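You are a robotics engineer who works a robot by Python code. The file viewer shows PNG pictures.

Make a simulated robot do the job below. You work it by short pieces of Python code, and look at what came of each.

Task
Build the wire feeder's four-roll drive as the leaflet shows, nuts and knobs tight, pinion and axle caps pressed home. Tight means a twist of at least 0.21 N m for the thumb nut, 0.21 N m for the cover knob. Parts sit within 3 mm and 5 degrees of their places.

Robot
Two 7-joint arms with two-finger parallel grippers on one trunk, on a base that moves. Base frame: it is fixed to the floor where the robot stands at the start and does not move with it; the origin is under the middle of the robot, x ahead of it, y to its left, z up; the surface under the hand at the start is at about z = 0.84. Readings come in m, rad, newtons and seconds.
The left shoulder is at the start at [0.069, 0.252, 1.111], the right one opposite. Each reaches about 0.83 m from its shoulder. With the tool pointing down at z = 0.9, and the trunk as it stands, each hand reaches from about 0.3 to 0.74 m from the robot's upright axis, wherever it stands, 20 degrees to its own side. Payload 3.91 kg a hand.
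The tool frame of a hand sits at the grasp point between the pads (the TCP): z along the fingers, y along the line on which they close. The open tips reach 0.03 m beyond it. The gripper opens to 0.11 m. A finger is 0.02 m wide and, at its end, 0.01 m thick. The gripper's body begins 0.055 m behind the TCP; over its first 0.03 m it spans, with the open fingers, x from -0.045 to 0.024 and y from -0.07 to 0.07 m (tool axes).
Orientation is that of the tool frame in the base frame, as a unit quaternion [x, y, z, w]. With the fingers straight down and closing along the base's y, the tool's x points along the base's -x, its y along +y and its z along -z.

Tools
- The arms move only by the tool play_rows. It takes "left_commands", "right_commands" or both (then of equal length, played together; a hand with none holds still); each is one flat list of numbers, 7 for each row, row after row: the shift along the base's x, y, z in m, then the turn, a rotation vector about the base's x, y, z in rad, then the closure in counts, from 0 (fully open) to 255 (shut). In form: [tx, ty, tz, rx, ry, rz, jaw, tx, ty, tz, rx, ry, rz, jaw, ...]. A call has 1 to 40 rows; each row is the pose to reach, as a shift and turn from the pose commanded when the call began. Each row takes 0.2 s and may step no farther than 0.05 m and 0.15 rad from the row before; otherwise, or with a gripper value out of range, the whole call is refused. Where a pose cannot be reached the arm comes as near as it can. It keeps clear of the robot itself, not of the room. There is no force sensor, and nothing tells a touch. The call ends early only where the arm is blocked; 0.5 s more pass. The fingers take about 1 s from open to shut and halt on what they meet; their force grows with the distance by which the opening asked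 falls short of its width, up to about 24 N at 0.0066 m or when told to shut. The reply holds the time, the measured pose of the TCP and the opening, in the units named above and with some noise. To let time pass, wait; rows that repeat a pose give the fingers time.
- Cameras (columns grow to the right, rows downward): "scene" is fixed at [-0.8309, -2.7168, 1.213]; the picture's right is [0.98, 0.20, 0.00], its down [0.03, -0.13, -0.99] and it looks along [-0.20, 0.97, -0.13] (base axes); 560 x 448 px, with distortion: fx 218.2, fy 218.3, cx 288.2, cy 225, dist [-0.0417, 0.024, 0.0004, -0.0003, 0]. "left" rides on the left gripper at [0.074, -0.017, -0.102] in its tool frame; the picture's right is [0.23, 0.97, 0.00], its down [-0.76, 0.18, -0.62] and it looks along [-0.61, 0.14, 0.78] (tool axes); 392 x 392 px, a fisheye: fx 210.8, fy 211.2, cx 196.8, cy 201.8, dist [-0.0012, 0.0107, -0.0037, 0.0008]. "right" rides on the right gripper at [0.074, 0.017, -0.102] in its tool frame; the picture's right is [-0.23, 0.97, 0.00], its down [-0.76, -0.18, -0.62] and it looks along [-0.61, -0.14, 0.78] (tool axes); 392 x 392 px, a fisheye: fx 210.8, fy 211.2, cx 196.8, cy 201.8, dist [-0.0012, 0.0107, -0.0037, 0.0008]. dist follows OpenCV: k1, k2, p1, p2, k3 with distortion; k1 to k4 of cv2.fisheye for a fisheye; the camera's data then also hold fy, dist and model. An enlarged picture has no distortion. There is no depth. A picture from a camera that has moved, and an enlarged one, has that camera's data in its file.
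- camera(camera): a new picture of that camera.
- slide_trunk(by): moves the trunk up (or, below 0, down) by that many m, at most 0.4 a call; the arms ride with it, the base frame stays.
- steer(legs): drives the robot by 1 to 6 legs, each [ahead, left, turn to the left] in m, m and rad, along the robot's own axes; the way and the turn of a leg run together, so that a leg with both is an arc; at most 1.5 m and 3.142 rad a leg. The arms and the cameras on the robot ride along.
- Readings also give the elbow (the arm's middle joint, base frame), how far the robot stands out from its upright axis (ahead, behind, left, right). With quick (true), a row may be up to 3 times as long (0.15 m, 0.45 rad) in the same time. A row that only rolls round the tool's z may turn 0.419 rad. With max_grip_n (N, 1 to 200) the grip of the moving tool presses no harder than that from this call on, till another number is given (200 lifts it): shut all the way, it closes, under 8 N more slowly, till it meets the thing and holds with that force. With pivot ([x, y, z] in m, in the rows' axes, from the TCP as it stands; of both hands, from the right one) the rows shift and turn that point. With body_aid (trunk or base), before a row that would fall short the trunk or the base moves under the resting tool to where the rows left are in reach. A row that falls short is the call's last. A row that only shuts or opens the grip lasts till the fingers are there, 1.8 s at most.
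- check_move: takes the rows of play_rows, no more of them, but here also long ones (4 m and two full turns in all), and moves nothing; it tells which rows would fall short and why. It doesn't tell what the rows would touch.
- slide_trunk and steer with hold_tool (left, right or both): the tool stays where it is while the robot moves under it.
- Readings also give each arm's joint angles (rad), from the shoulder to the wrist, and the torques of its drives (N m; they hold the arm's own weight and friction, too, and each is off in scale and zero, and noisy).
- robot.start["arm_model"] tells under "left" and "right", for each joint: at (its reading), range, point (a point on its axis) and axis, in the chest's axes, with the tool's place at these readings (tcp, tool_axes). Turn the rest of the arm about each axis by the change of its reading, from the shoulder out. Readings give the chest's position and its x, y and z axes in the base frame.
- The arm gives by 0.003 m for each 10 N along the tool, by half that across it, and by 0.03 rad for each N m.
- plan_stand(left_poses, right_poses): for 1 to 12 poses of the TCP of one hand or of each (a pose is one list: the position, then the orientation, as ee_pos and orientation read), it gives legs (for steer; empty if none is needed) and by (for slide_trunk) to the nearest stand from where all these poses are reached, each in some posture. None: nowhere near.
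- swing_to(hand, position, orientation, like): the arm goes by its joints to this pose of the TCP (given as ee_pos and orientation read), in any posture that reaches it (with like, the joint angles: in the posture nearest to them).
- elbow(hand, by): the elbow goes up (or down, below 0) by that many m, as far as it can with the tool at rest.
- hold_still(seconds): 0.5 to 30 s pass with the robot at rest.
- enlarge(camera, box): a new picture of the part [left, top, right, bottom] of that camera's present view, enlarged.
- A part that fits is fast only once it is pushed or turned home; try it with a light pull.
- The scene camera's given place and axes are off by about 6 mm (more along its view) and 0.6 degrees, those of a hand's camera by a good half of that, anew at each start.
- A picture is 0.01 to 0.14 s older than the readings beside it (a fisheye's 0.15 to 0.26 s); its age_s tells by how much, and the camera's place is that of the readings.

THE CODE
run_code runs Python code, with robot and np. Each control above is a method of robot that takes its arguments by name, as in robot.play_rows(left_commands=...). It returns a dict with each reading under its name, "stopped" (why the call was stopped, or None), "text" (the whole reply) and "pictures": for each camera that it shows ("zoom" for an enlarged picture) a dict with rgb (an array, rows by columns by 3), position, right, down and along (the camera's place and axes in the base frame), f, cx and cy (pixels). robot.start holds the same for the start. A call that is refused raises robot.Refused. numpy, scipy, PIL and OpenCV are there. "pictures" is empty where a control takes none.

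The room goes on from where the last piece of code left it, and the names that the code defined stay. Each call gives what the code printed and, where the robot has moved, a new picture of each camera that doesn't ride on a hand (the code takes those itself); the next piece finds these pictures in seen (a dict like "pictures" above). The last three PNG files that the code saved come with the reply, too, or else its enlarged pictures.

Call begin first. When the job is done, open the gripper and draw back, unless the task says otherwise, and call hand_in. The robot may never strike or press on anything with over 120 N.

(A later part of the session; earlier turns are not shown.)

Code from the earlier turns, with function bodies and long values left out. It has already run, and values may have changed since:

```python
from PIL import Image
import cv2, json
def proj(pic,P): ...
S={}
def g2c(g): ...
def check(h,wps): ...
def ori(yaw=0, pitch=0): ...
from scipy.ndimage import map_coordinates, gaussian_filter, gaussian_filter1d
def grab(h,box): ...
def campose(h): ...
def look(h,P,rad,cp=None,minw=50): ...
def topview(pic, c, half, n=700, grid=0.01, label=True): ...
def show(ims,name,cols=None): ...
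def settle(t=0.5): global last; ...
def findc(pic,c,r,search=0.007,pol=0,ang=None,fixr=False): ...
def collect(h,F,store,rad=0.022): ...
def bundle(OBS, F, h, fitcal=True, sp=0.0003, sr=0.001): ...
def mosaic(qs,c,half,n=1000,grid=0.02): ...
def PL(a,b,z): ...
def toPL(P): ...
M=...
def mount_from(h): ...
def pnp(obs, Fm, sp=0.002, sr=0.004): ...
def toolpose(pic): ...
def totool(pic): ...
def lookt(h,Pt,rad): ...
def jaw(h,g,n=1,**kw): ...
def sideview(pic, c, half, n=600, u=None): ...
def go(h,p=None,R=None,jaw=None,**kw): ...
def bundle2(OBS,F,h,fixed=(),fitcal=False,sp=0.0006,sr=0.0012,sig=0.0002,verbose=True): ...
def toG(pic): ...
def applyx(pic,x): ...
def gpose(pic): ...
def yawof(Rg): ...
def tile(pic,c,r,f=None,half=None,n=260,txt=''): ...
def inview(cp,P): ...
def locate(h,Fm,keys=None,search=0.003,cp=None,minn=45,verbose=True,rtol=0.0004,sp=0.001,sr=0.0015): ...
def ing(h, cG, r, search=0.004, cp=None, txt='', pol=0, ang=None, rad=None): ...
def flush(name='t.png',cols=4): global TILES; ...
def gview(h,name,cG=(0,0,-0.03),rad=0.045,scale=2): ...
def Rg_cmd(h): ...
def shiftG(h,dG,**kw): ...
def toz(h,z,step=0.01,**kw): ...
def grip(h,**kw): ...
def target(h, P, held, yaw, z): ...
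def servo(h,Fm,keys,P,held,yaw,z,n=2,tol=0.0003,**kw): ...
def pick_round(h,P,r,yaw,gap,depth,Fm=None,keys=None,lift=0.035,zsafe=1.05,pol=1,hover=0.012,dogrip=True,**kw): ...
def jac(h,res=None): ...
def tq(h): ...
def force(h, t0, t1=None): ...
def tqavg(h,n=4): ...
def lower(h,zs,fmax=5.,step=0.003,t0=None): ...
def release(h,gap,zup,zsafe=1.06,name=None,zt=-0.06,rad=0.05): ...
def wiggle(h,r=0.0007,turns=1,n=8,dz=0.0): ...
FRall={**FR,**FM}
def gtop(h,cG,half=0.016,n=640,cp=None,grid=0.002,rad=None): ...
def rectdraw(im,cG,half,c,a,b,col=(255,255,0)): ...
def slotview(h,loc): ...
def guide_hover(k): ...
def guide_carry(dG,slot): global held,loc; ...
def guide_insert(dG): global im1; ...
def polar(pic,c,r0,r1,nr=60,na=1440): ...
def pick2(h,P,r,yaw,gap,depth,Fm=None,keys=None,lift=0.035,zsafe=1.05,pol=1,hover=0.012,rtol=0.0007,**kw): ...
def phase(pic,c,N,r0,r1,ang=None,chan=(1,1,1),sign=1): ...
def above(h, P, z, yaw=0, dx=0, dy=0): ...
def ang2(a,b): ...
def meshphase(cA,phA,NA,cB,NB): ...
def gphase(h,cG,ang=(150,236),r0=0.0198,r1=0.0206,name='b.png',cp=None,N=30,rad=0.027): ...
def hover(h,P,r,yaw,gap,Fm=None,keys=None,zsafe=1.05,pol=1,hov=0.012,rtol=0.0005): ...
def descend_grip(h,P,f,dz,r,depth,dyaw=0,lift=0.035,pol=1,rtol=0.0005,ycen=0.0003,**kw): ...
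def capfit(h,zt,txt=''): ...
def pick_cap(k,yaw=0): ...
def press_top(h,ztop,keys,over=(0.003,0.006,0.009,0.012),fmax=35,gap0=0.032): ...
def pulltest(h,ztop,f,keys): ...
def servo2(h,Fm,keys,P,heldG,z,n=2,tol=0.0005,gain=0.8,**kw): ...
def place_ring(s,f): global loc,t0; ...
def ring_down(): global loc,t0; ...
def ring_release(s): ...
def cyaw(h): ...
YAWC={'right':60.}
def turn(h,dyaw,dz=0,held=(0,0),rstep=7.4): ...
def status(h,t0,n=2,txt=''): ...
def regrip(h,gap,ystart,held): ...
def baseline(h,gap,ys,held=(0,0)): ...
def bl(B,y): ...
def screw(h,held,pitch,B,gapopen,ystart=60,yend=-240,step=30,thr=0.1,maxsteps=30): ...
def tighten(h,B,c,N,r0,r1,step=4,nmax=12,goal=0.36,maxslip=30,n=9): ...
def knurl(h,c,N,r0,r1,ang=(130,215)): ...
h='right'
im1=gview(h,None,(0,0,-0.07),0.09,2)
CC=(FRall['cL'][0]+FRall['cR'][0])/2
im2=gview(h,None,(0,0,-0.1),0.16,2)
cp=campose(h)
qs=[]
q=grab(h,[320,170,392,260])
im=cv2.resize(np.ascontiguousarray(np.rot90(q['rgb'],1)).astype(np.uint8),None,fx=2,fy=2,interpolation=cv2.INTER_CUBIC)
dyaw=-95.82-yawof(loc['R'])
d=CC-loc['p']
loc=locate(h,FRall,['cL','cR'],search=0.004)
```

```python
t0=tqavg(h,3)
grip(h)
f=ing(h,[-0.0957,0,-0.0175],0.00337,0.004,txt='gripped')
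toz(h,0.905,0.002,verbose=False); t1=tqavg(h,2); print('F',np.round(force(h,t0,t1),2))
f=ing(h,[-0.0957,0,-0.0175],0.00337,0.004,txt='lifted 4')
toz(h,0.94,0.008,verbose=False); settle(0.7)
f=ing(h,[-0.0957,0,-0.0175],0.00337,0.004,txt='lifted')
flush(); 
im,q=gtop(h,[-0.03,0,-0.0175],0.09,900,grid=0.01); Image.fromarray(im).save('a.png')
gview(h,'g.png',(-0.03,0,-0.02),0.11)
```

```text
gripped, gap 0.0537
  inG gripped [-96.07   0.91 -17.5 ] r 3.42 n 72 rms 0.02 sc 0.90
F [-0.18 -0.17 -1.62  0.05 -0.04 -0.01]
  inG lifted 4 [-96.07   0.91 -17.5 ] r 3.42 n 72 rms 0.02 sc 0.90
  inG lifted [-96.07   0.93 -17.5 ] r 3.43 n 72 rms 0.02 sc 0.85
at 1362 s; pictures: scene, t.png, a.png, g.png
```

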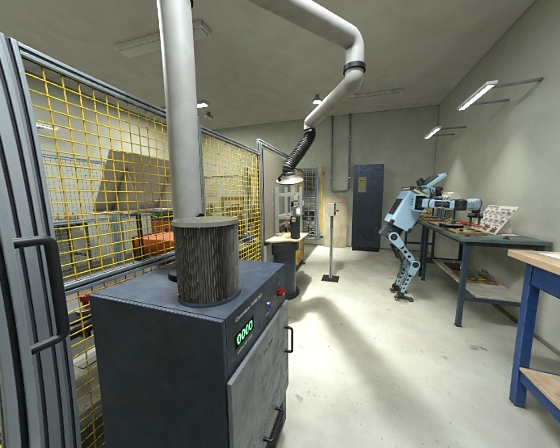

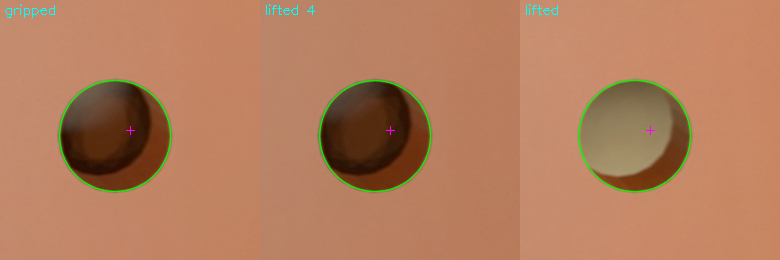

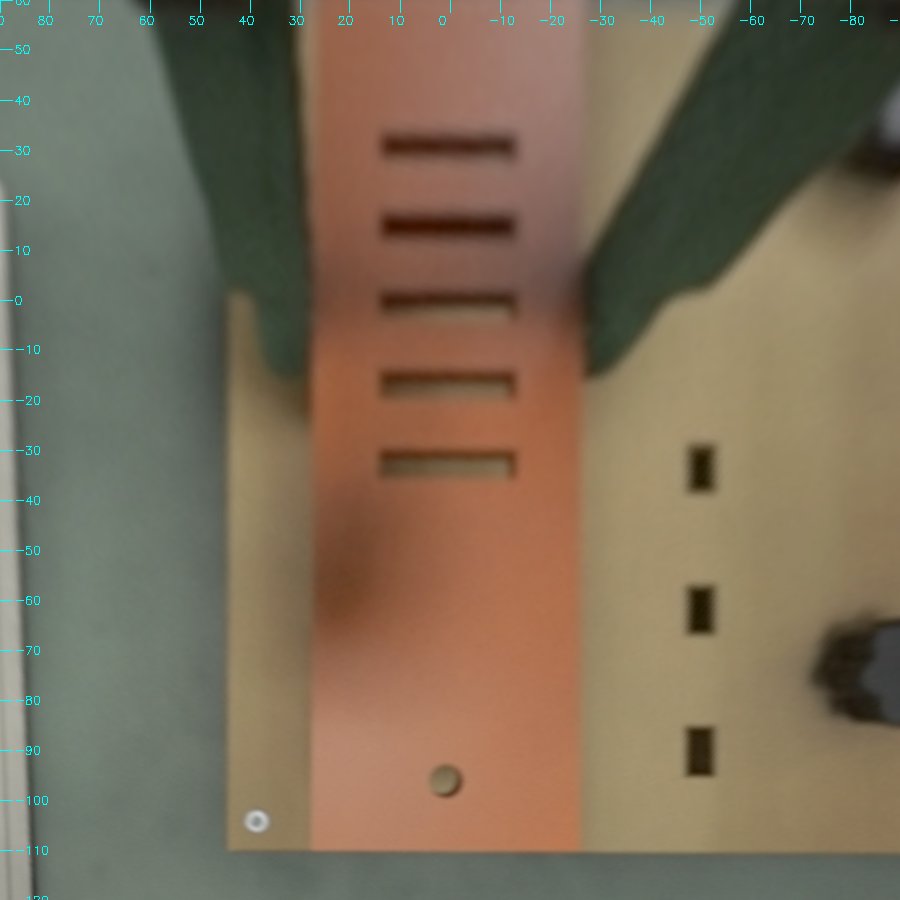

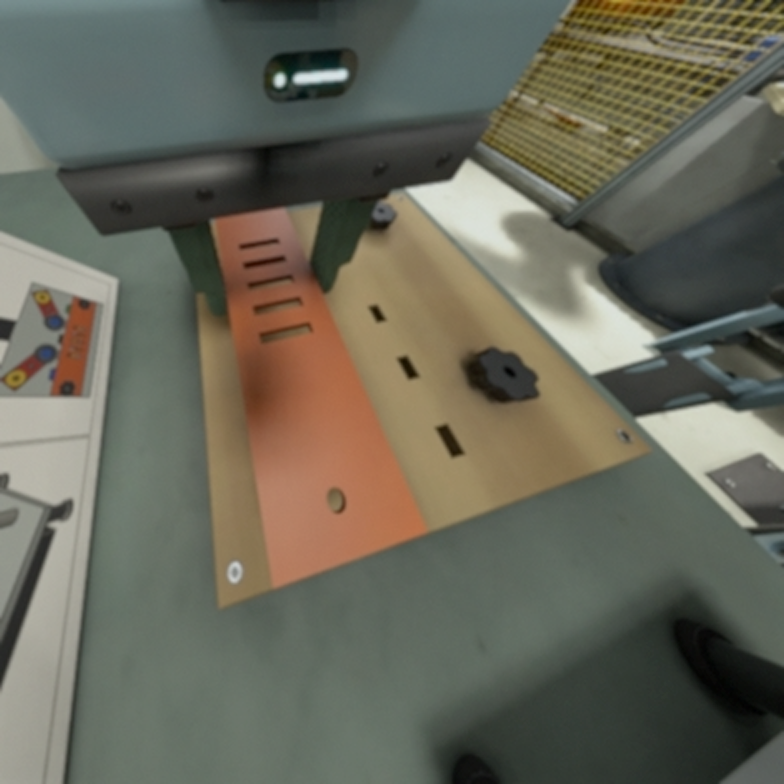

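```python
def edge_y(q,x,y0,z,w=0.002,L=0.004):
    ys=np.linspace(y0-w,y0+w,81); xs=np.linspace(x-L,x+L,21)
    X,Y=np.meshgrid(xs,ys,indexing='ij'); uv=proj(q,np.stack([X.ravel(),Y.ravel(),np.full(X.size,z)],1))
    im=cv2.remap(np.ascontiguousarray(q['rgb']).astype(np.float32),uv[:,0].reshape(X.shape).astype(np.float32),uv[:,1].reshape(X.shape).astype(np.float32),cv2.INTER_CUBIC)
    p=gaussian_filter(im.mean(0),(2,0)); g=np.linalg.norm(np.gradient(p,axis=0),axis=1)**2; k=np.argmax(g); s=slice(max(k-10,0),k+11)
    return (g[s]*ys[s]).sum()/g[s].sum()
def cover_edges(h,z=-0.0175):
    cp=toG(campose(h)); out=[]
    for x in (-0.1,-0.07,-0.04,0.025,0.045):
        q=toG(look(h,[x,0,z],0.034,cp)); a=edge_y(q,x,0.0275,z); b=edge_y(q,x,-0.0265,z); out.append((x,(a+b)/2,a-b))
    out=np.array(out); print(np.round(out*1000,2)); return out
E=cover_edges(h)
toz(h,1.07,0.03,verbose=False)
PC=(M['postL'][0]+M['postR'][0])/2; dv=M['postR'][0]-M['postL'][0]; ypost=np.degrees(np.arctan2(dv[1],dv[0])); print(PC,ypost,np.linalg.norm(dv))
go(h,[PC[0],PC[1],1.07],ori(ypost+0.2),step=0.03,verbose=False); YAWC[h]=ypost+0.2
toz(h,1.025,0.015,verbose=False); settle(0.7)
f=ing(h,[-0.096,0.0009,-0.0175],0.00337,0.003,txt='near hole')
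loc=locate(h,M,['postL','postR','bushL','bushR'],rtol=0.0002,search=0.004)
flush(); gview(h,'g.png',(-0.02,0.01,-0.06),0.12)
```

```text
[[-100.      0.91   53.69]
 [ -70.      0.82   53.63]
 [ -40.      0.73   53.64]
 [  25.      1.02   54.66]
 [  45.      1.44   55.65]]
[0.438  0.0145 0.9787] -93.27 0.19226
  inG near hole [-96.11   0.92 -17.5 ] r 3.44 n 72 rms 0.04 sc 0.73
locate  bushL(0.9,0.2 r14.02 n71) bushR(0.4,0.8 r13.98 n70) 
   corr [-0.9 -0.2  0.5 -1.   0.5  2.5] true TCP [ 438.5   13.9 1025.3] yaw -92.72 tilt [ 0.07 -0.16] true-cmd [ 0.4 -0.6  0.3]
at 1367 s; pictures: scene, t.png, g.png
```

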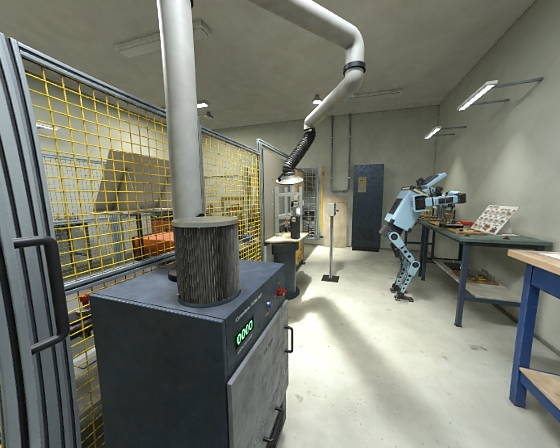

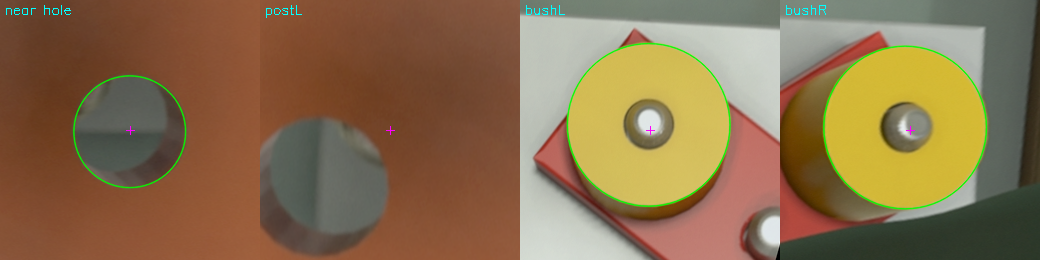

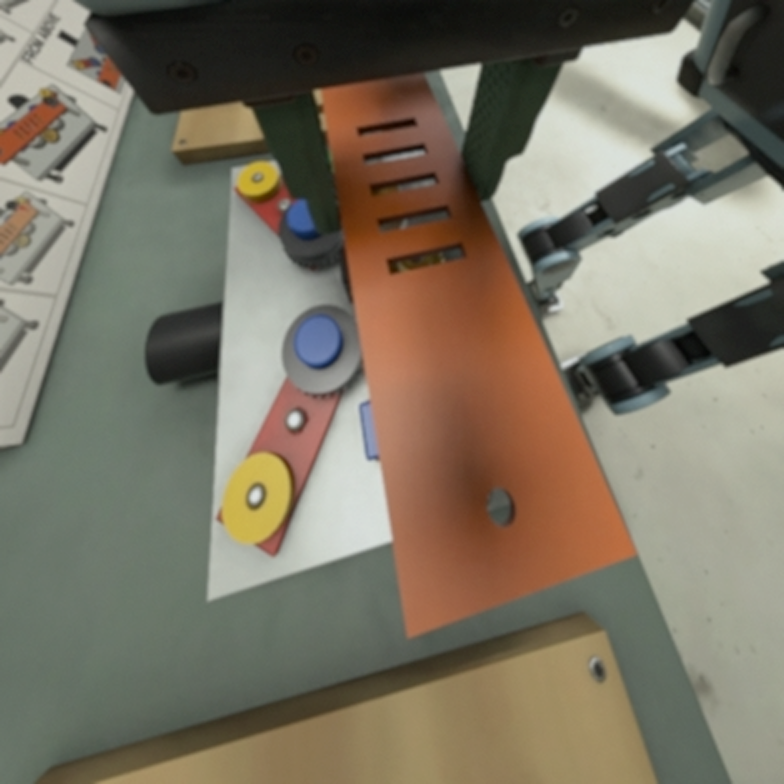

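```python
hn=np.array([-0.0961,0.00092,0]); hf=np.array([0.0959,0.00033,0])
def cov_err(n=1):
    settle(0.7); cp=campose(h); loc=locate(h,M,['bushL','bushR'],rtol=0.00025,search=0.004,cp=cp)
    eL=M['postL'][0]-(loc['p']+loc['R']@hn); eR=M['postR'][0]-(loc['p']+loc['R']@hf)
    print('   need at L',np.round(eL[:2]*1000,2),'at R',np.round(eR[:2]*1000,2))
    zt=0.9787-loc['p'][2]
    f=ing(h,[hn[0],hn[1],zt],0.00198,0.002,cp=cp,txt='postL',rad=0.008)
    return loc,eL,eR,f
p=S[h]['p']+Rg_cmd(h)@np.array([0,-0.0006,0])+[-0.0002,0.0005,0]; p[2]=1.0055
go(h,p,ori(-93.42),step=0.006,verbose=False); YAWC[h]=-93.42
loc,eL,eR,f=cov_err()
flush(); im,q=gtop(h,[hn[0],hn[1],0.9787-loc['p'][2]],0.008,600,grid=0.001); Image.fromarray(im).save('a.png')
```

```text
locate  bushL(0.2,-0.5 r13.89 n71) bushR(-0.4,1.3 r13.87 n72) 
   corr [-0.7  0.4  1.9 -0.6  0.3  3.6] true TCP [ 437.9   13.9 1005.7] yaw -93.21 tilt [ 0.14 -0.13] true-cmd [ 0.7 -1.2  0.2]
   need at L [-0.71  0.72] at R [-0.33  0.44]
  inG postL [-96.52  -0.35 -26.98] r 2.03 n 72 rms 0.03 sc 0.79
at 1369 s; pictures: scene, t.png, a.png
```

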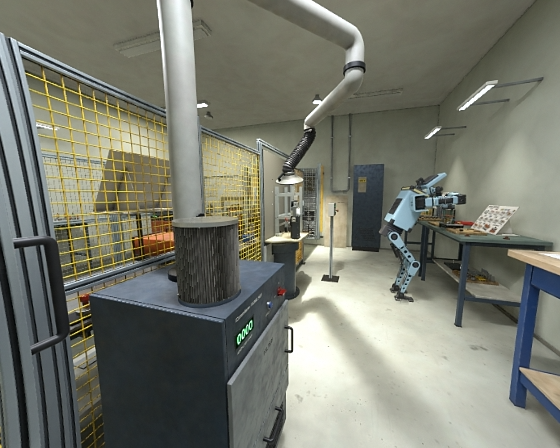

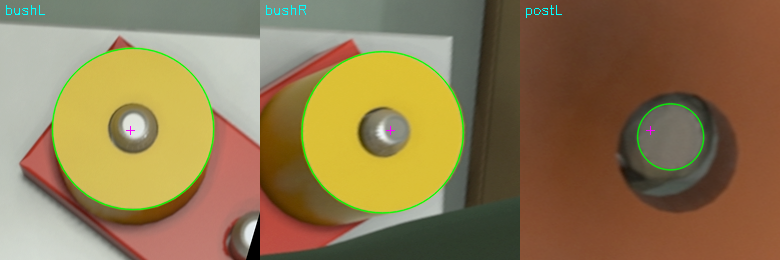

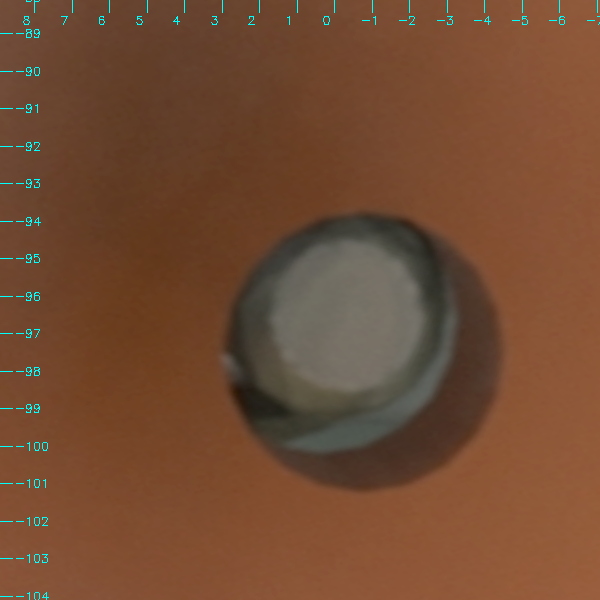

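```python
p=S[h]['p']+Rg_cmd(h)@np.array([-0.0003,-0.0010,0]); p[2]=1.0035
go(h,p,verbose=False)
loc,eL,eR,f=cov_err()
flush(); im,q=gtop(h,[hn[0],hn[1],0.9787-loc['p'][2]],0.008,600,grid=0.001); Image.fromarray(im).save('a.png')
```

```text
locate  bushL(0.9,0.6 r14.03 n70) bushR(-0.0,0.9 r14.02 n71) 
   corr [-0.8 -0.8  0.1 -0.8  0.5  5.2] true TCP [ 436.9   14.9 1003.5] yaw -93.15 tilt [0.07 0.08] true-cmd [ 0.7 -0.5  0. ]
   need at L [ 0.38 -0.32] at R [ 0.55 -0.59]
  inG postL [-95.81   0.75 -24.82] r 2.02 n 66 rms 0.06 sc 0.71
at 1370 s; pictures: scene, t.png, a.png
```

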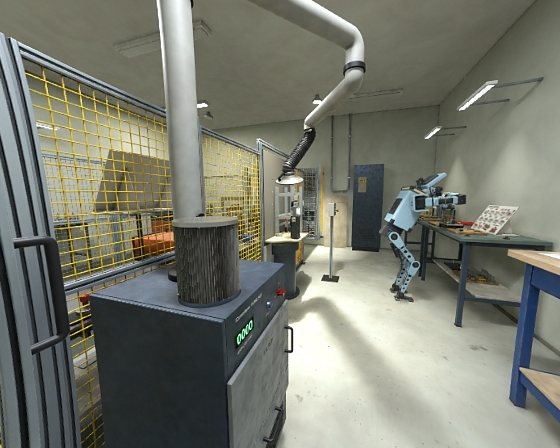

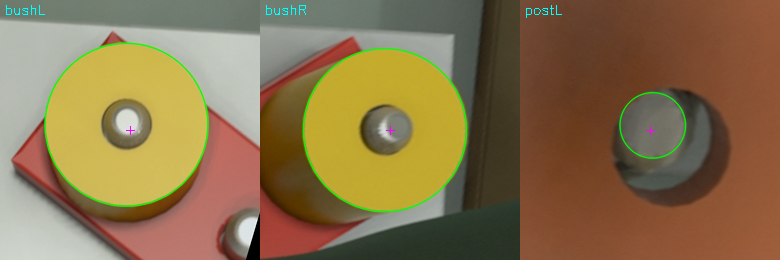

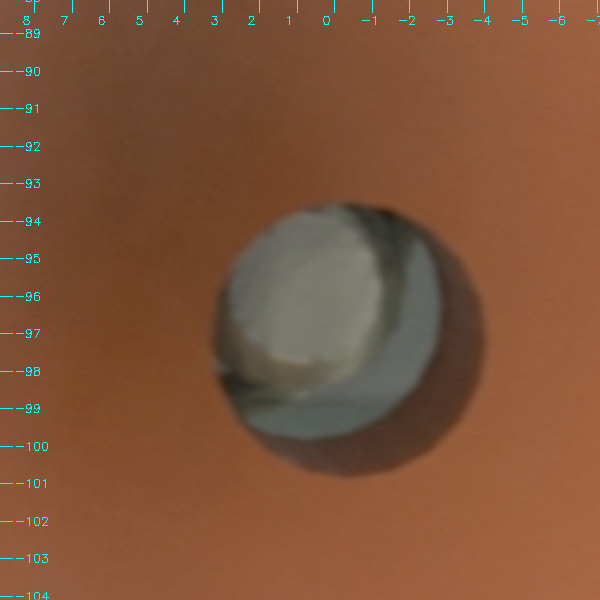

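```python
t0=tqavg(h,3)
for z in [1.002,1.0005,0.999,0.997,0.995,0.993]:
    ok=lower(h,[z],fmax=3.,t0=t0)
    f=ing(h,[hn[0],hn[1],-0.0175],0.00343,0.002,txt='%.1f'%(z*1000))
    if not ok or f is None or np.hypot(*(f['c'][:2]-hn[:2]))>0.0006: break
flush(); gview(h,'g.png',(-0.04,0.0,-0.03),0.09)
```

```text
z 1002.0  err [ 1.4 -1.1 -1.4] F [ 0.7  0.5 -0.4] gap 0.0537
  inG 1002.0 [-96.14   0.89 -17.5 ] r 3.37 n 66 rms 0.07 sc 0.79
  z 1000.5  err [ 0.5 -1.1 -0.4] F [1.1 0.1 0.5] gap 0.0537
  inG 1000.5 [-96.1   0.9 -17.5] r 3.40 n 67 rms 0.06 sc 0.79
  z 999.0  err [ 1.3 -1.9 -0.7] F [ 1.8  0.1 -0.1] gap 0.0537
  inG 999.0 [-96.08   0.93 -17.5 ] r 3.41 n 62 rms 0.02 sc 0.82
  z 997.0  err [ 0.8 -0.9  0.2] F [0.7 0.2 0.1] gap 0.0537
  inG 997.0 [-96.08   0.91 -17.5 ] r 3.41 n 72 rms 0.03 sc 0.83
  z 995.0  err [ 1.8 -1.2 -0.3] F [ 2.2 -0.4  0.2] gap 0.0537
  inG 995.0 [-96.12   0.95 -17.5 ] r 3.43 n 57 rms 0.06 sc 0.71
  z 993.0  err [ 0.4 -0.7  0. ] F [ 1.5  0.6 -0.3] gap 0.0537
  inG 993.0 [-95.86   0.95 -17.5 ] r 2.97 n 61 rms 0.08 sc 0.62
at 1378 s; pictures: scene, t.png, g.png
```

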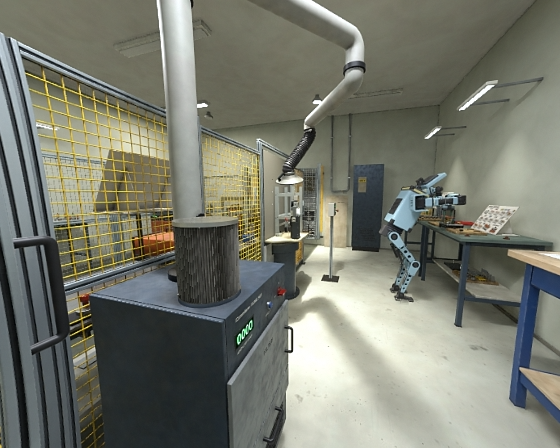

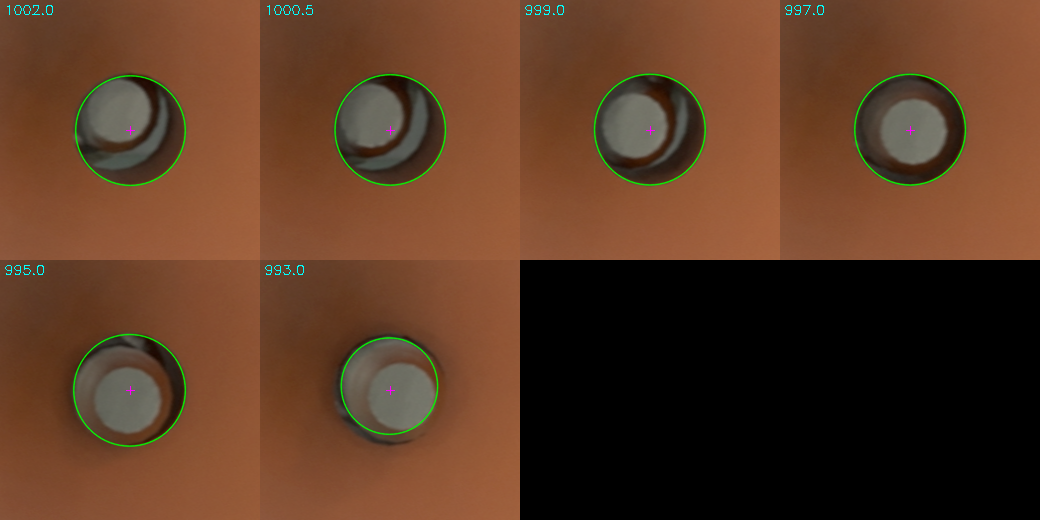

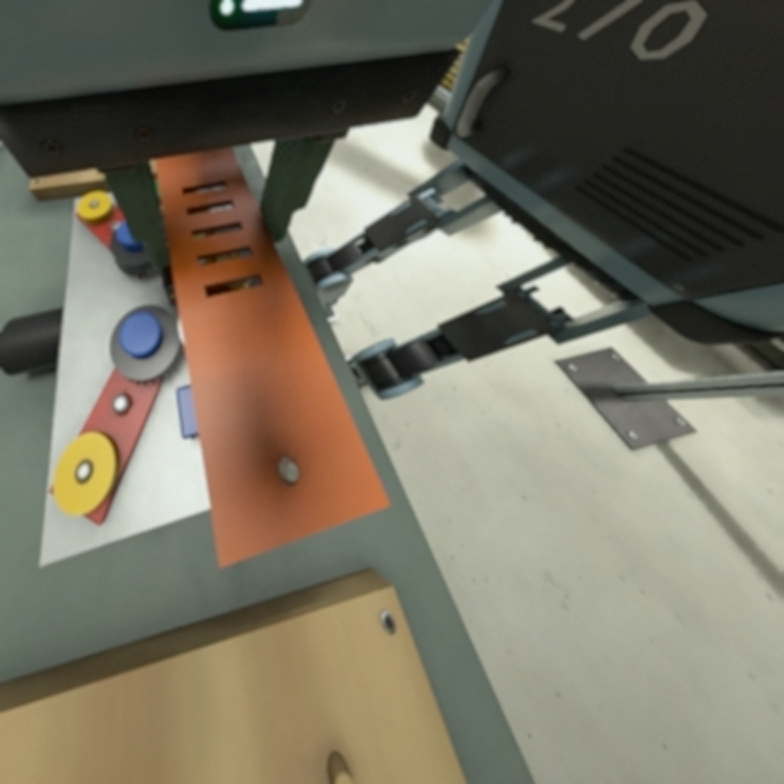

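```python
ok=lower(h,[0.991,0.989,0.9875,0.986,0.9845,0.983,0.9815,0.980],fmax=2.5,t0=t0)
loc=locate(h,M,['bushL','bushR'],rtol=0.00025,search=0.004); TILES=[]
E=cover_edges(h)
gview(h,'g.png',(-0.04,0.0,-0.03),0.09)
```

```text
z 991.0  err [ 1.7 -0.5 -0.9] F [ 0.7 -0.7 -0.2] gap 0.0537
  z 989.0  err [ 2.  -0.5  0.2] F [0.3 0.3 0. ] gap 0.0537
  z 987.5  err [ 1.5 -1.5 -1.2] F [ 0.4 -0.6 -0.2] gap 0.0537
  z 986.0  err [ 2.  -2.1  0.1] F [ 2.  -0.   0.4] gap 0.0537
  z 984.5  err [ 2.1 -1.9  0.8] F [ 1.3 -0.8  0. ] gap 0.0537
  z 983.0  err [ 1.9 -1.9  2.3] F [2.4 0.3 4. ] gap 0.0537
  contact
locate  bushL(-0.1,-0.1 r13.94 n71) bushR(-0.5,1.1 r13.92 n72) 
   corr [-0.3  0.   1.1 -0.6  0.1  2.7] true TCP [437.   14.7 985. ] yaw -92.95 tilt [ 0.08 -0.07] true-cmd [ 0.7 -0.7  2. ]
[[-100.      0.84   53.49]
 [ -70.      0.78   53.62]
 [ -40.      1.51   55.3 ]
 [  25.      0.51   53.59]
 [  45.      0.46   53.7 ]]
at 1384 s; pictures: scene, g.png
```

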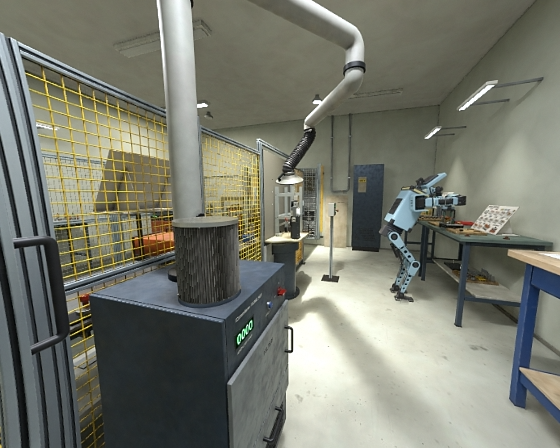

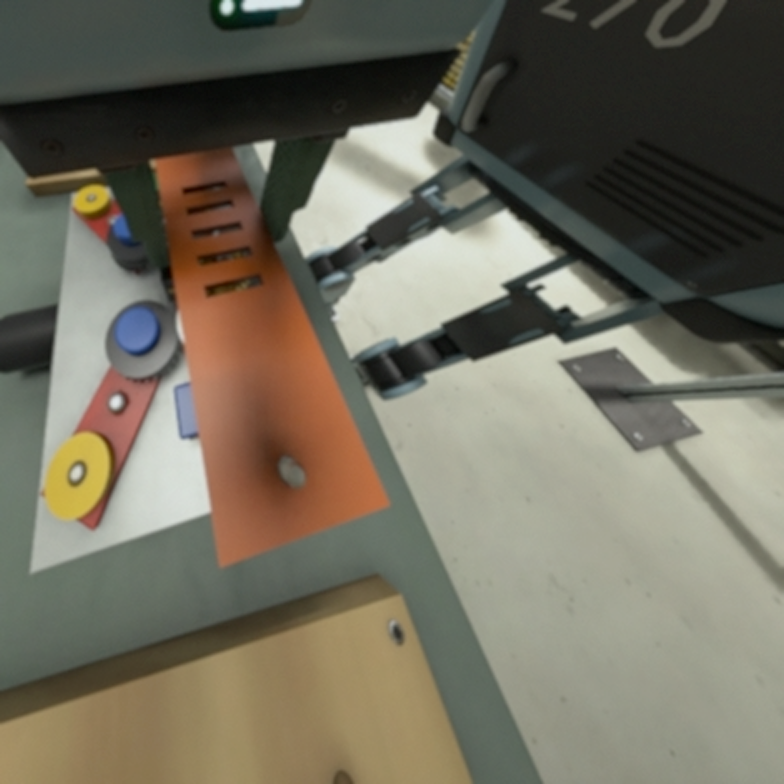

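```python
toz(h,0.9843,0.002,verbose=False)
jaw(h,0.068,2,verbose=False); toz(h,1.03,0.01,verbose=False); toz(h,1.08,0.03,verbose=False)
turn(h,0-YAWC[h],0,rstep=8.4)
go(h,[0.47,0.0,1.06],verbose=False); settle(0.7)
cp=campose(h); loc=locate(h,M,['postL','postR','bushL','bushR'],rtol=0.0002,search=0.004,cp=cp); TILES=[]
ims=[]
for k in ['postL','postR']:
    c=M[k][0]-[0,0,0.012]; q=applyx(look(h,c,0.03,cp),loc['x']); ims.append(sideview(q,c,0.022,600))
show(ims,'a.png',2)
gview(h,'g.png',(-0.02,0.0,-0.1),0.13)
```

```text
locate  postL(-0.6,0.8 r2.00 n70) postR(-0.6,0.8 r2.09 n51) bushL(-0.3,0.7 r13.98 n71) bushR(-1.0,1.6 r13.96 n64) 
   corr [ 0.4  0.5  0.2 -5.8 -0.5 -0.4] true TCP [ 471.5   -1.  1059.4] yaw 0.04 tilt [0.11 0.26] true-cmd [ 1.5 -1.  -0.6]
at 1392 s; pictures: scene, a.png, g.png
```

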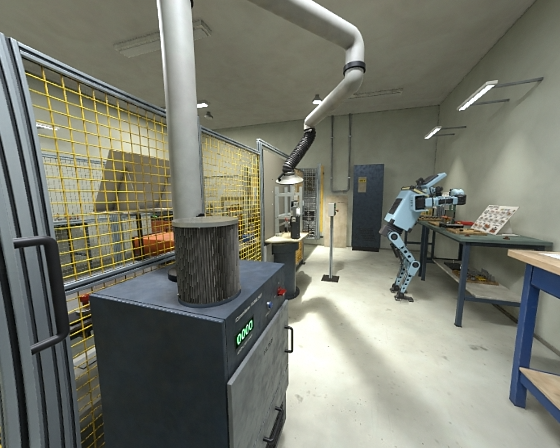

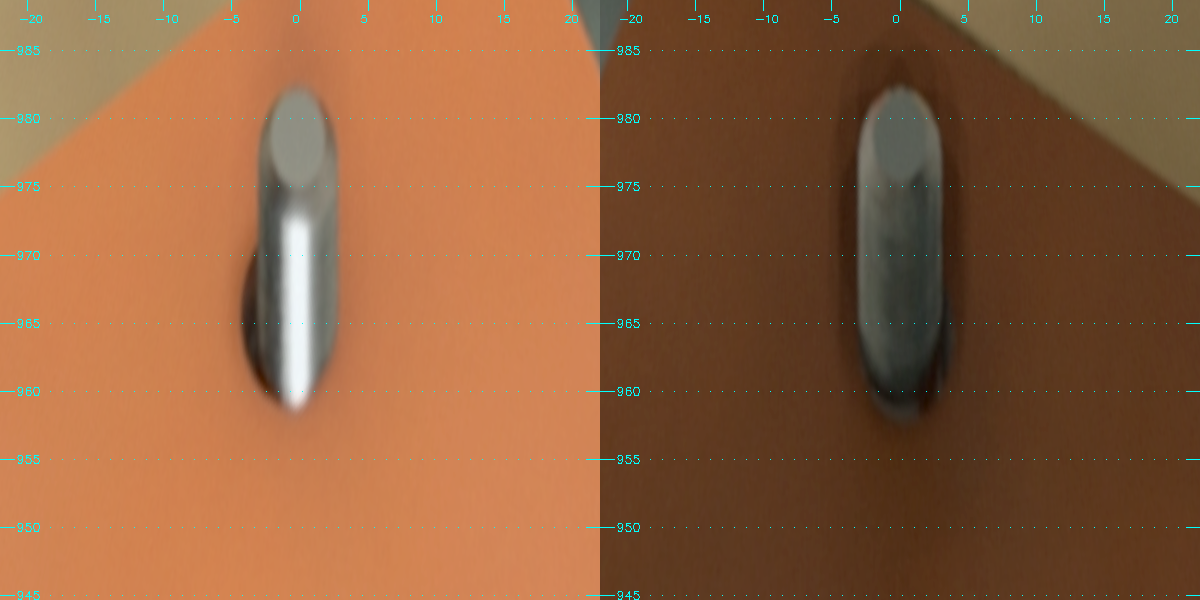

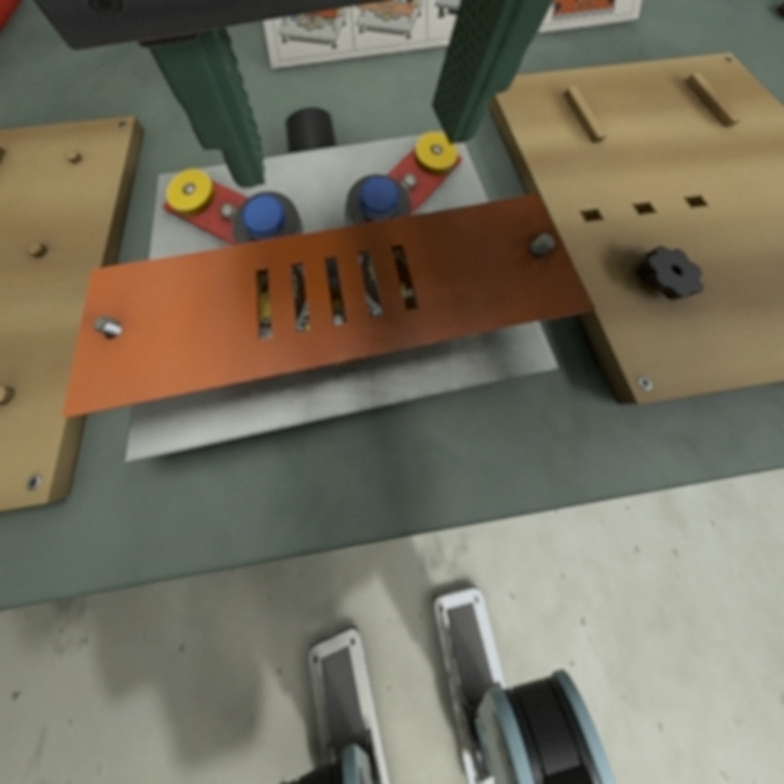

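```python
P=FRall['k1'][0]
go(h,[P[0],P[1],1.06],ori(0),g2c(0.046),verbose=False); YAWC[h]=0
toz(h,0.93,0.03,verbose=False); settle(0.7)
cp=campose(h); zt=0.884-0.9298
im,q=gtop(h,[0,0,zt],0.022,700,cp=cp,grid=0.002)
sv=sideview(look(h,P-[0,0,0.008],0.03,cp),P-[0,0,0.008],0.03,700)
show([im,sv],'a.png',2); gview(h,'g.png',(0,0,-0.045),0.05)
```

```text
at 1396 s; pictures: scene, a.png, g.png
```

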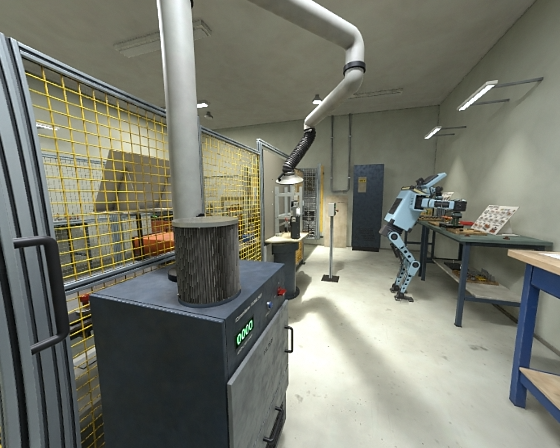

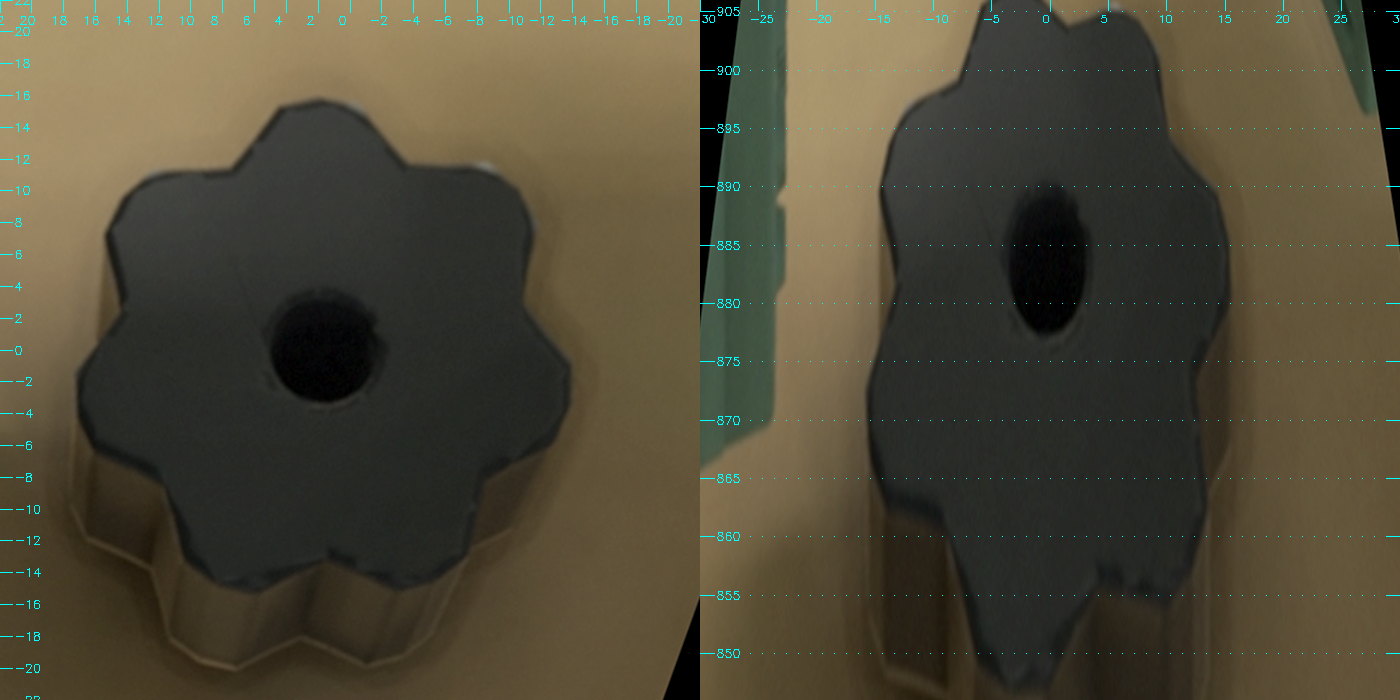

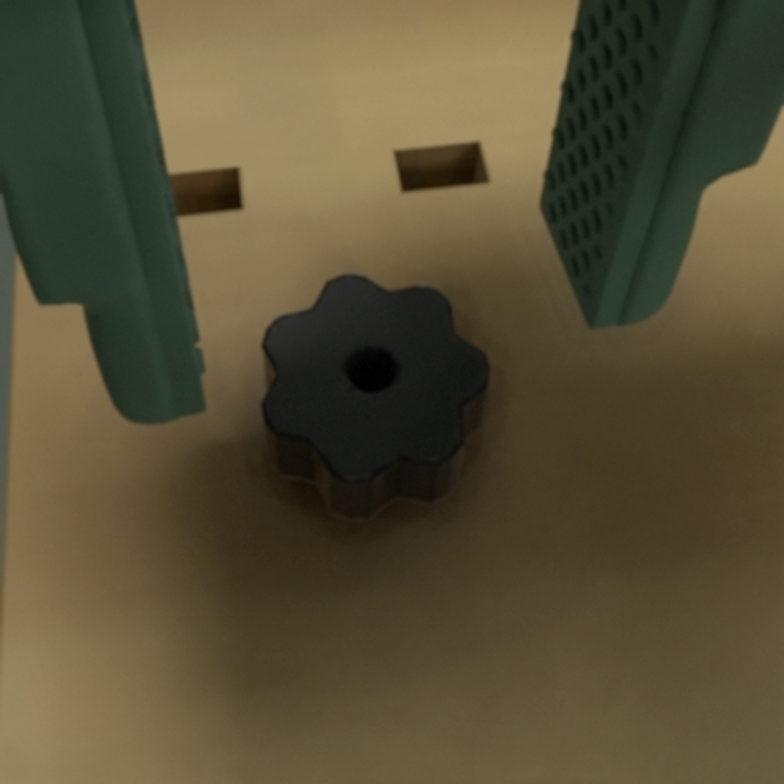

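```python
from scipy.optimize import least_squares
def star_model(th,ph,co): return co[0]+sum(co[k]*np.cos(7*k*(th-ph)) for k in range(1,len(co)))
STARCO=None
def star(h,cG,cp=None,txt='',skip=0,fitco=False):
    global STARCO
    cp=cp or campose(h); c=np.array(cG,float); q=toG(look(h,c,0.022,toG(cp)))
    co=STARCO if STARCO is not None else np.array([0.0142,0.0015,-0.0003,0.0001])
    # coarse search on the gradient picture
    n=440; half=0.022; im=topview(q,c,half,n,grid=0).astype(np.float32); im=np.log(im+20)
    g=np.sqrt(sum(gaussian_filter(im[:,:,k],2,order=o)**2 for k in range(3) for o in((0,1),(1,0)))); g=np.minimum(g,np.percentile(g,93)); g=gaussian_filter(g,1.5)
    th=np.radians(np.arange(0,360,3.)); th=th[np.abs(np.abs(np.degrees((th+np.pi)%(2*np.pi)-np.pi))-90)>=skip]; best=(-1,)
    for ph in np.radians(np.arange(0,360/7,2.)):
        r=star_model(th,ph,co); X=r*np.cos(th); Y=r*np.sin(th)
        d=np.arange(-0.003,0.00301,0.0002); I=((half-(X[None,None]+d[:,None,None]))/(2*half)*n).astype(int); J=((half-(Y[None,None]+d[None,:,None]))/(2*half)*n).astype(int)
        I,J=np.broadcast_arrays(I,J); s=g[I,J].mean(2); k=np.unravel_index(s.argmax(),s.shape)
        if s[k]>best[0]: best=(s[k],d[k[0]],d[k[1]],ph)
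    x=np.array(best[1:]); 
    for it in range(2):
        cc=c+[x[0],x[1],0]; rr=star_model(th,x[2],co)[:,None]+np.linspace(-0.0007,0.0007,29)[None]
        Pq=np.stack([cc[0]+rr*np.cos(th)[:,None],cc[1]+rr*np.sin(th)[:,None],np.full(rr.shape,c[2])],-1); uv=proj(q,Pq.reshape(-1,3))
        v=cv2.remap(np.ascontiguousarray(q['rgb']).astype(np.float32),uv[:,0].reshape(rr.shape).astype(np.float32),uv[:,1].reshape(rr.shape).astype(np.float32),cv2.INTER_CUBIC)
        gg=np.linalg.norm(np.gradient(gaussian_filter(v,(0,1.5,0)),axis=1),axis=2)**3; re=(gg*rr).sum(1)/gg.sum(1)
        E=np.stack([cc[0]+re*np.cos(th),cc[1]+re*np.sin(th)],1)
        def res(p):
            d=E-c[:2]-p[:2]*1e-3; return (np.hypot(*d.T)-star_model(np.arctan2(d[:,1],d[:,0]),p[2],np.r_[p[3:]*1e-3] if fitco else co*p[3]))*1e3
        o=least_squares(res,np.r_[x[:2]*1e3,x[2],co*1e3 if fitco else 1.],loss='soft_l1',f_scale=0.1); x=np.r_[o.x[:2]*1e-3,o.x[2]]
        if fitco: co=o.x[3:]*1e-3; STARCO=co
    cc=c+[x[0],x[1],0]; t=cv2.resize(np.clip(255*(topview(q,c,half,n,grid=0)/255.)**0.6,0,255).astype(np.uint8),(260,260)); tt=np.radians(np.arange(0,360,2.)); r=star_model(tt,x[2],co)
    for a,b in zip(x[0]+r*np.cos(tt),x[1]+r*np.sin(tt)): t[int((half-a)/(2*half)*260),int((half-b)/(2*half)*260)]=(0,255,0)
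    cv2.drawMarker(t,(int((half-x[1])/(2*half)*260),int((half-x[0])/(2*half)*260)),(255,0,255),0,8); cv2.putText(t,txt,(4,14),0,0.45,(0,255,255),1); TILES.append(t)
    f=dict(c=cc,ph=np.degrees(x[2])%(360/7),mad=np.median(np.abs(o.fun)),scale=1. if fitco else o.x[3])
    print('  star',txt,np.round(cc*1000,2),'phase %.1f mad %.2f scale %.3f'%(f['ph'],f['mad'],f['scale'])); return f
f=star(h,[0,0,zt],fitco=True,txt='fit'); print(STARCO); f=star(h,[0,0,zt],txt='chk'); f2=star(h,[0,0,zt],txt='skip',skip=40)
fh=ing(h,[0,0,zt],0.0033,0.003,txt='hole',pol=1)
flush()
for k in ['postL','postR']:
    for y0,y1 in [(0,75),(0,-290)]:
        ys=np.linspace(y0,y1,8); t=check(h,[(np.r_[M[k][0][:2],1.06],ori(0),None)]+[(np.r_[M[k][0][:2],1.005],ori(y),None) for y in ys]); print(k,y1,t[:330])
```

```text
star fit [ -0.09   1.72 -45.8 ] phase 0.8 mad 0.06 scale 1.000
[ 0.0146  0.0014 -0.0002 -0.    ]
  star chk [ -0.21   1.74 -45.8 ] phase 1.1 mad 0.06 scale 1.005
  star skip [ -0.2    1.73 -45.8 ] phase 1.0 mad 0.06 scale 1.006
  inG hole [  0.35   1.61 -45.8 ] r 3.59 n 57 rms 0.10 sc 0.34
postL 75 every row is in reach
postL -290 right hand would fall short: row 26 (row 26: the arm would meet the robot's body; short by 0.0 m and 0.244 rad; another posture of the arm reaches the last pose; with body_aid the robot looks for a place from which the rows are in reach)
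postR 75 every row is in reach
postR -290 every row is in reach
at 1396 s; pictures: scene, t.png
```

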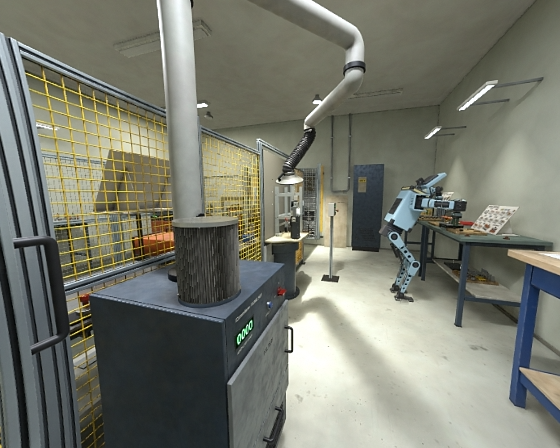

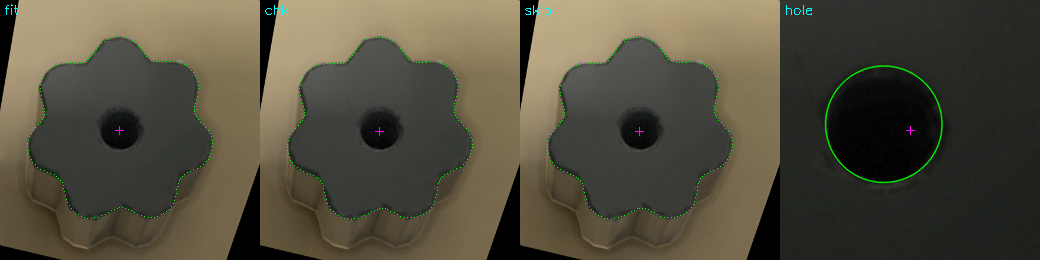

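```python
def pick_knob(h,P,f,dyaw=0,depth=0.012):
    p=S[h]['p']+Rg_cmd(h)@np.array([f['c'][0],f['c'][1]-0.0004,0]); go(h,p,ori(YAWC[h]+dyaw),verbose=False); YAWC[h]+=dyaw
    toz(h,P[2]-depth+0.03+0.0002,0.008,verbose=False); zt=-0.03+depth; settle(0.5)
    f=star(h,[0,0,zt],txt='down',skip=25)
    assert f['mad']<0.15 and abs(f['scale']-1)<0.03
    if np.hypot(f['c'][0],f['c'][1]-0.0004)>0.0007:
        shiftG(h,[f['c'][0],f['c'][1]-0.0004,0],verbose=False); settle(0.5); f=star(h,[0,0,zt],txt='down2',skip=25)
    grip(h); f=star(h,[0,0,zt],txt='grip',skip=35)
    toz(h,S[h]['p'][2]+0.035,0.008,verbose=False); settle(0.5)
    return star(h,[0,0,zt],txt='held',skip=35)
f=pick_knob(h,P,f2)
flush(); gview(h,'g.png',(0,0,-0.025),0.04)
```

```text
star down [ -1.24   0.85 -18.  ] phase 1.2 mad 0.06 scale 0.999
  star down2 [  0.32   0.61 -18.  ] phase 1.1 mad 0.06 scale 0.999
gripped, gap 0.0275
  star grip [  0.29   0.61 -18.  ] phase 1.0 mad 0.06 scale 1.000
  star held [  0.32   0.59 -18.  ] phase 0.9 mad 0.06 scale 1.004
at 1402 s; pictures: scene, t.png, g.png
```

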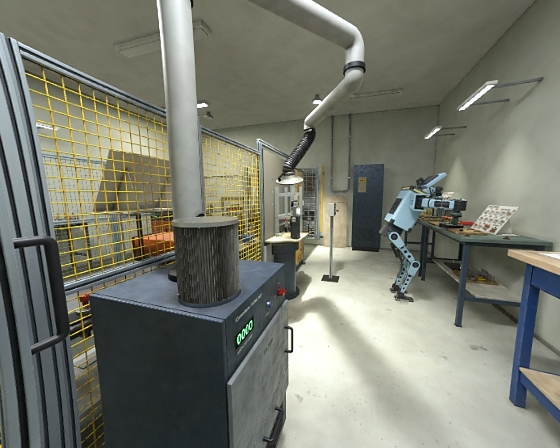

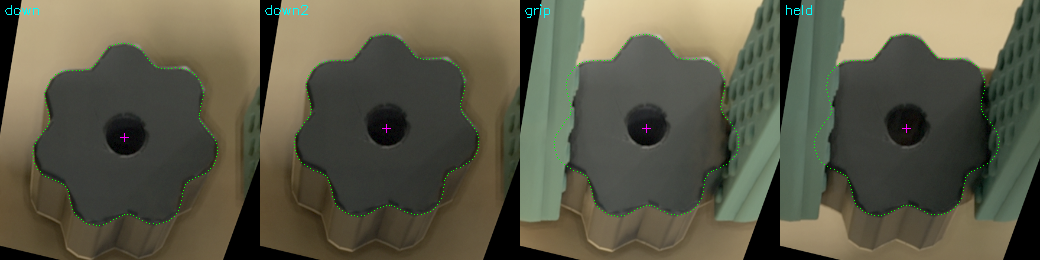

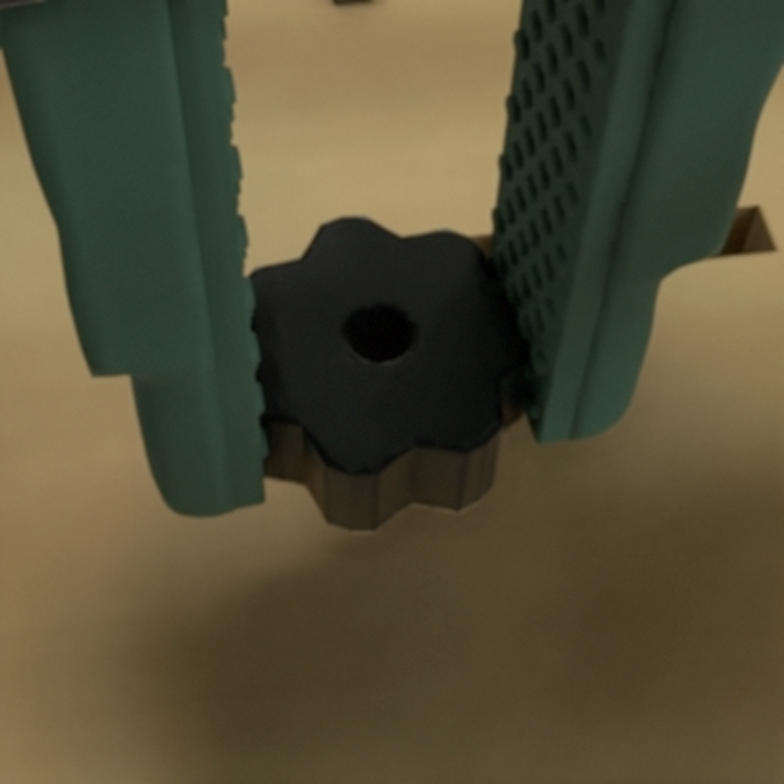

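```python
hg=f['c'].copy()
toz(h,1.07,0.03,verbose=False)
PS=M['postL'][0]
go(h,target(h,PS,hg,0,1.07),ori(0),verbose=False); YAWC[h]=0
K5=['postL','postR','bushL','bushR']; B={}; caps={'capL':[],'capR':[]}
for y in [60,20,-30,-90,-150,-210,-240]:
    turn(h,y-YAWC[h],0,(0,0),rstep=8.4)
    B[y]=tqavg(h,3); TILES=[]; cp=campose(h); print(y)
    loc=locate(h,M,K5,rtol=0.0002,search=0.0035,cp=cp)
    if loc and len(loc['obs'])>=3:
        for k,a in (('capL','axL'),('capR','axR')):
            c=np.r_[M[a][0][:2],0.9415]; q=look(h,c,0.016,cp)
            if q is None: continue
            q=applyx(q,loc['x']); ff=findc(q,c,0.0095,0.003)
            if ff and ff['n']>55 and ff['rms']<0.1: caps[k].append(np.r_[ff['c'],ff['r']]); print('    ',k,np.round(caps[k][-1]*1000,2),ff['n'])
TILES=[]
turn(h,20-YAWC[h],0,(0,0),rstep=8.4); settle(0.7)
loc=locate(h,M,K5,rtol=0.0002,search=0.0035)
flush(); gview(h,'g.png',(0,0,-0.07),0.1)
```

```text
60
locate  bushL(0.7,0.5 r13.96 n71) bushR(0.1,1.7 r13.96 n67) 
   corr [-1.2 -0.6  1.6 -2.2  0.7  2.8] true TCP [ 443.6  108.3 1069.9] yaw 60.08 tilt [0.07 0.35] true-cmd [ 0.5 -1.6 -0.1]
20
locate  postR(1.4,-1.4 r1.98 n56) bushR(1.5,-0.7 r14.06 n68) 
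   corr [-0.8  0.1 -1.6  0.  -1.7 -2.1] true TCP [ 444.5  107.8 1068.3] yaw 20.04 tilt [0.   0.33] true-cmd [ 1.3 -2.1 -1.7]
-30
locate  postR(0.0,-0.5 r2.01 n63) 
   corr [ 0.   0.1 -0.2  0.2  0.   0. ] true TCP [ 443.9  108.4 1069.6] yaw -29.81 tilt [0.32 0.07] true-cmd [ 0.7 -1.4 -0.4]
-90
locate  postL(-0.2,0.3 r1.95 n72) bushL(-0.0,0.2 r13.95 n72) bushR(-0.7,1.4 r13.97 n71) 
   corr [ 0.5  0.9  0.  -4.8  2.8  2.5] true TCP [ 443.7  109.8 1069.8] yaw -89.77 tilt [0.3  0.16] true-cmd [ 0.5 -0.1 -0.2]
     capL [490.21  45.22 941.5   10.09] 63
-150
locate  postL(-0.3,0.5 r1.97 n68) postR(-0.3,0.2 r2.06 n72) bushL(0.1,0.3 r14.02 n71) bushR(-0.4,1.0 r13.97 n69) 
   corr [-1.2  0.9 -1.1 -6.2 -4.3  2.7] true TCP [ 443.6  110.1 1068.4] yaw -149.52 tilt [-0.15  0.19] true-cmd [ 0.4  0.2 -1.6]
     capL [489.94  45.73 941.5    9.79] 57
-210
locate  postL(-0.3,-0.6 r2.15 n62) bushL(0.3,-1.0 r14.06 n71) 
   corr [-0.1  1.1 -1.5  0.6 -0.   0.5] true TCP [ 444.5  108.8 1068.8] yaw 150.22 tilt [-0.23 -0.05] true-cmd [ 1.3 -1.1 -1.2]
-240
locate  postL(-0.3,-0.2 r2.16 n57) bushL(-0.1,-0.6 r14.01 n71) 
   corr [ 0.2  0.4 -0.7  0.9 -0.8  1.6] true TCP [ 444.9  108.6 1068.4] yaw 120.32 tilt [-0.17  0.03] true-cmd [ 1.7 -1.3 -1.6]
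locate  postR(1.2,0.0 r1.96 n53) bushR(0.8,0.7 r13.97 n69) 
   corr [-0.8 -0.1 -0.7 -0.4 -2.7 -3.7] true TCP [ 444.5  108.1 1068.9] yaw 19.93 tilt [-0.24  0.19] true-cmd [ 1.3 -1.8 -1.1]
at 1435 s; pictures: scene, t.png, g.png
```

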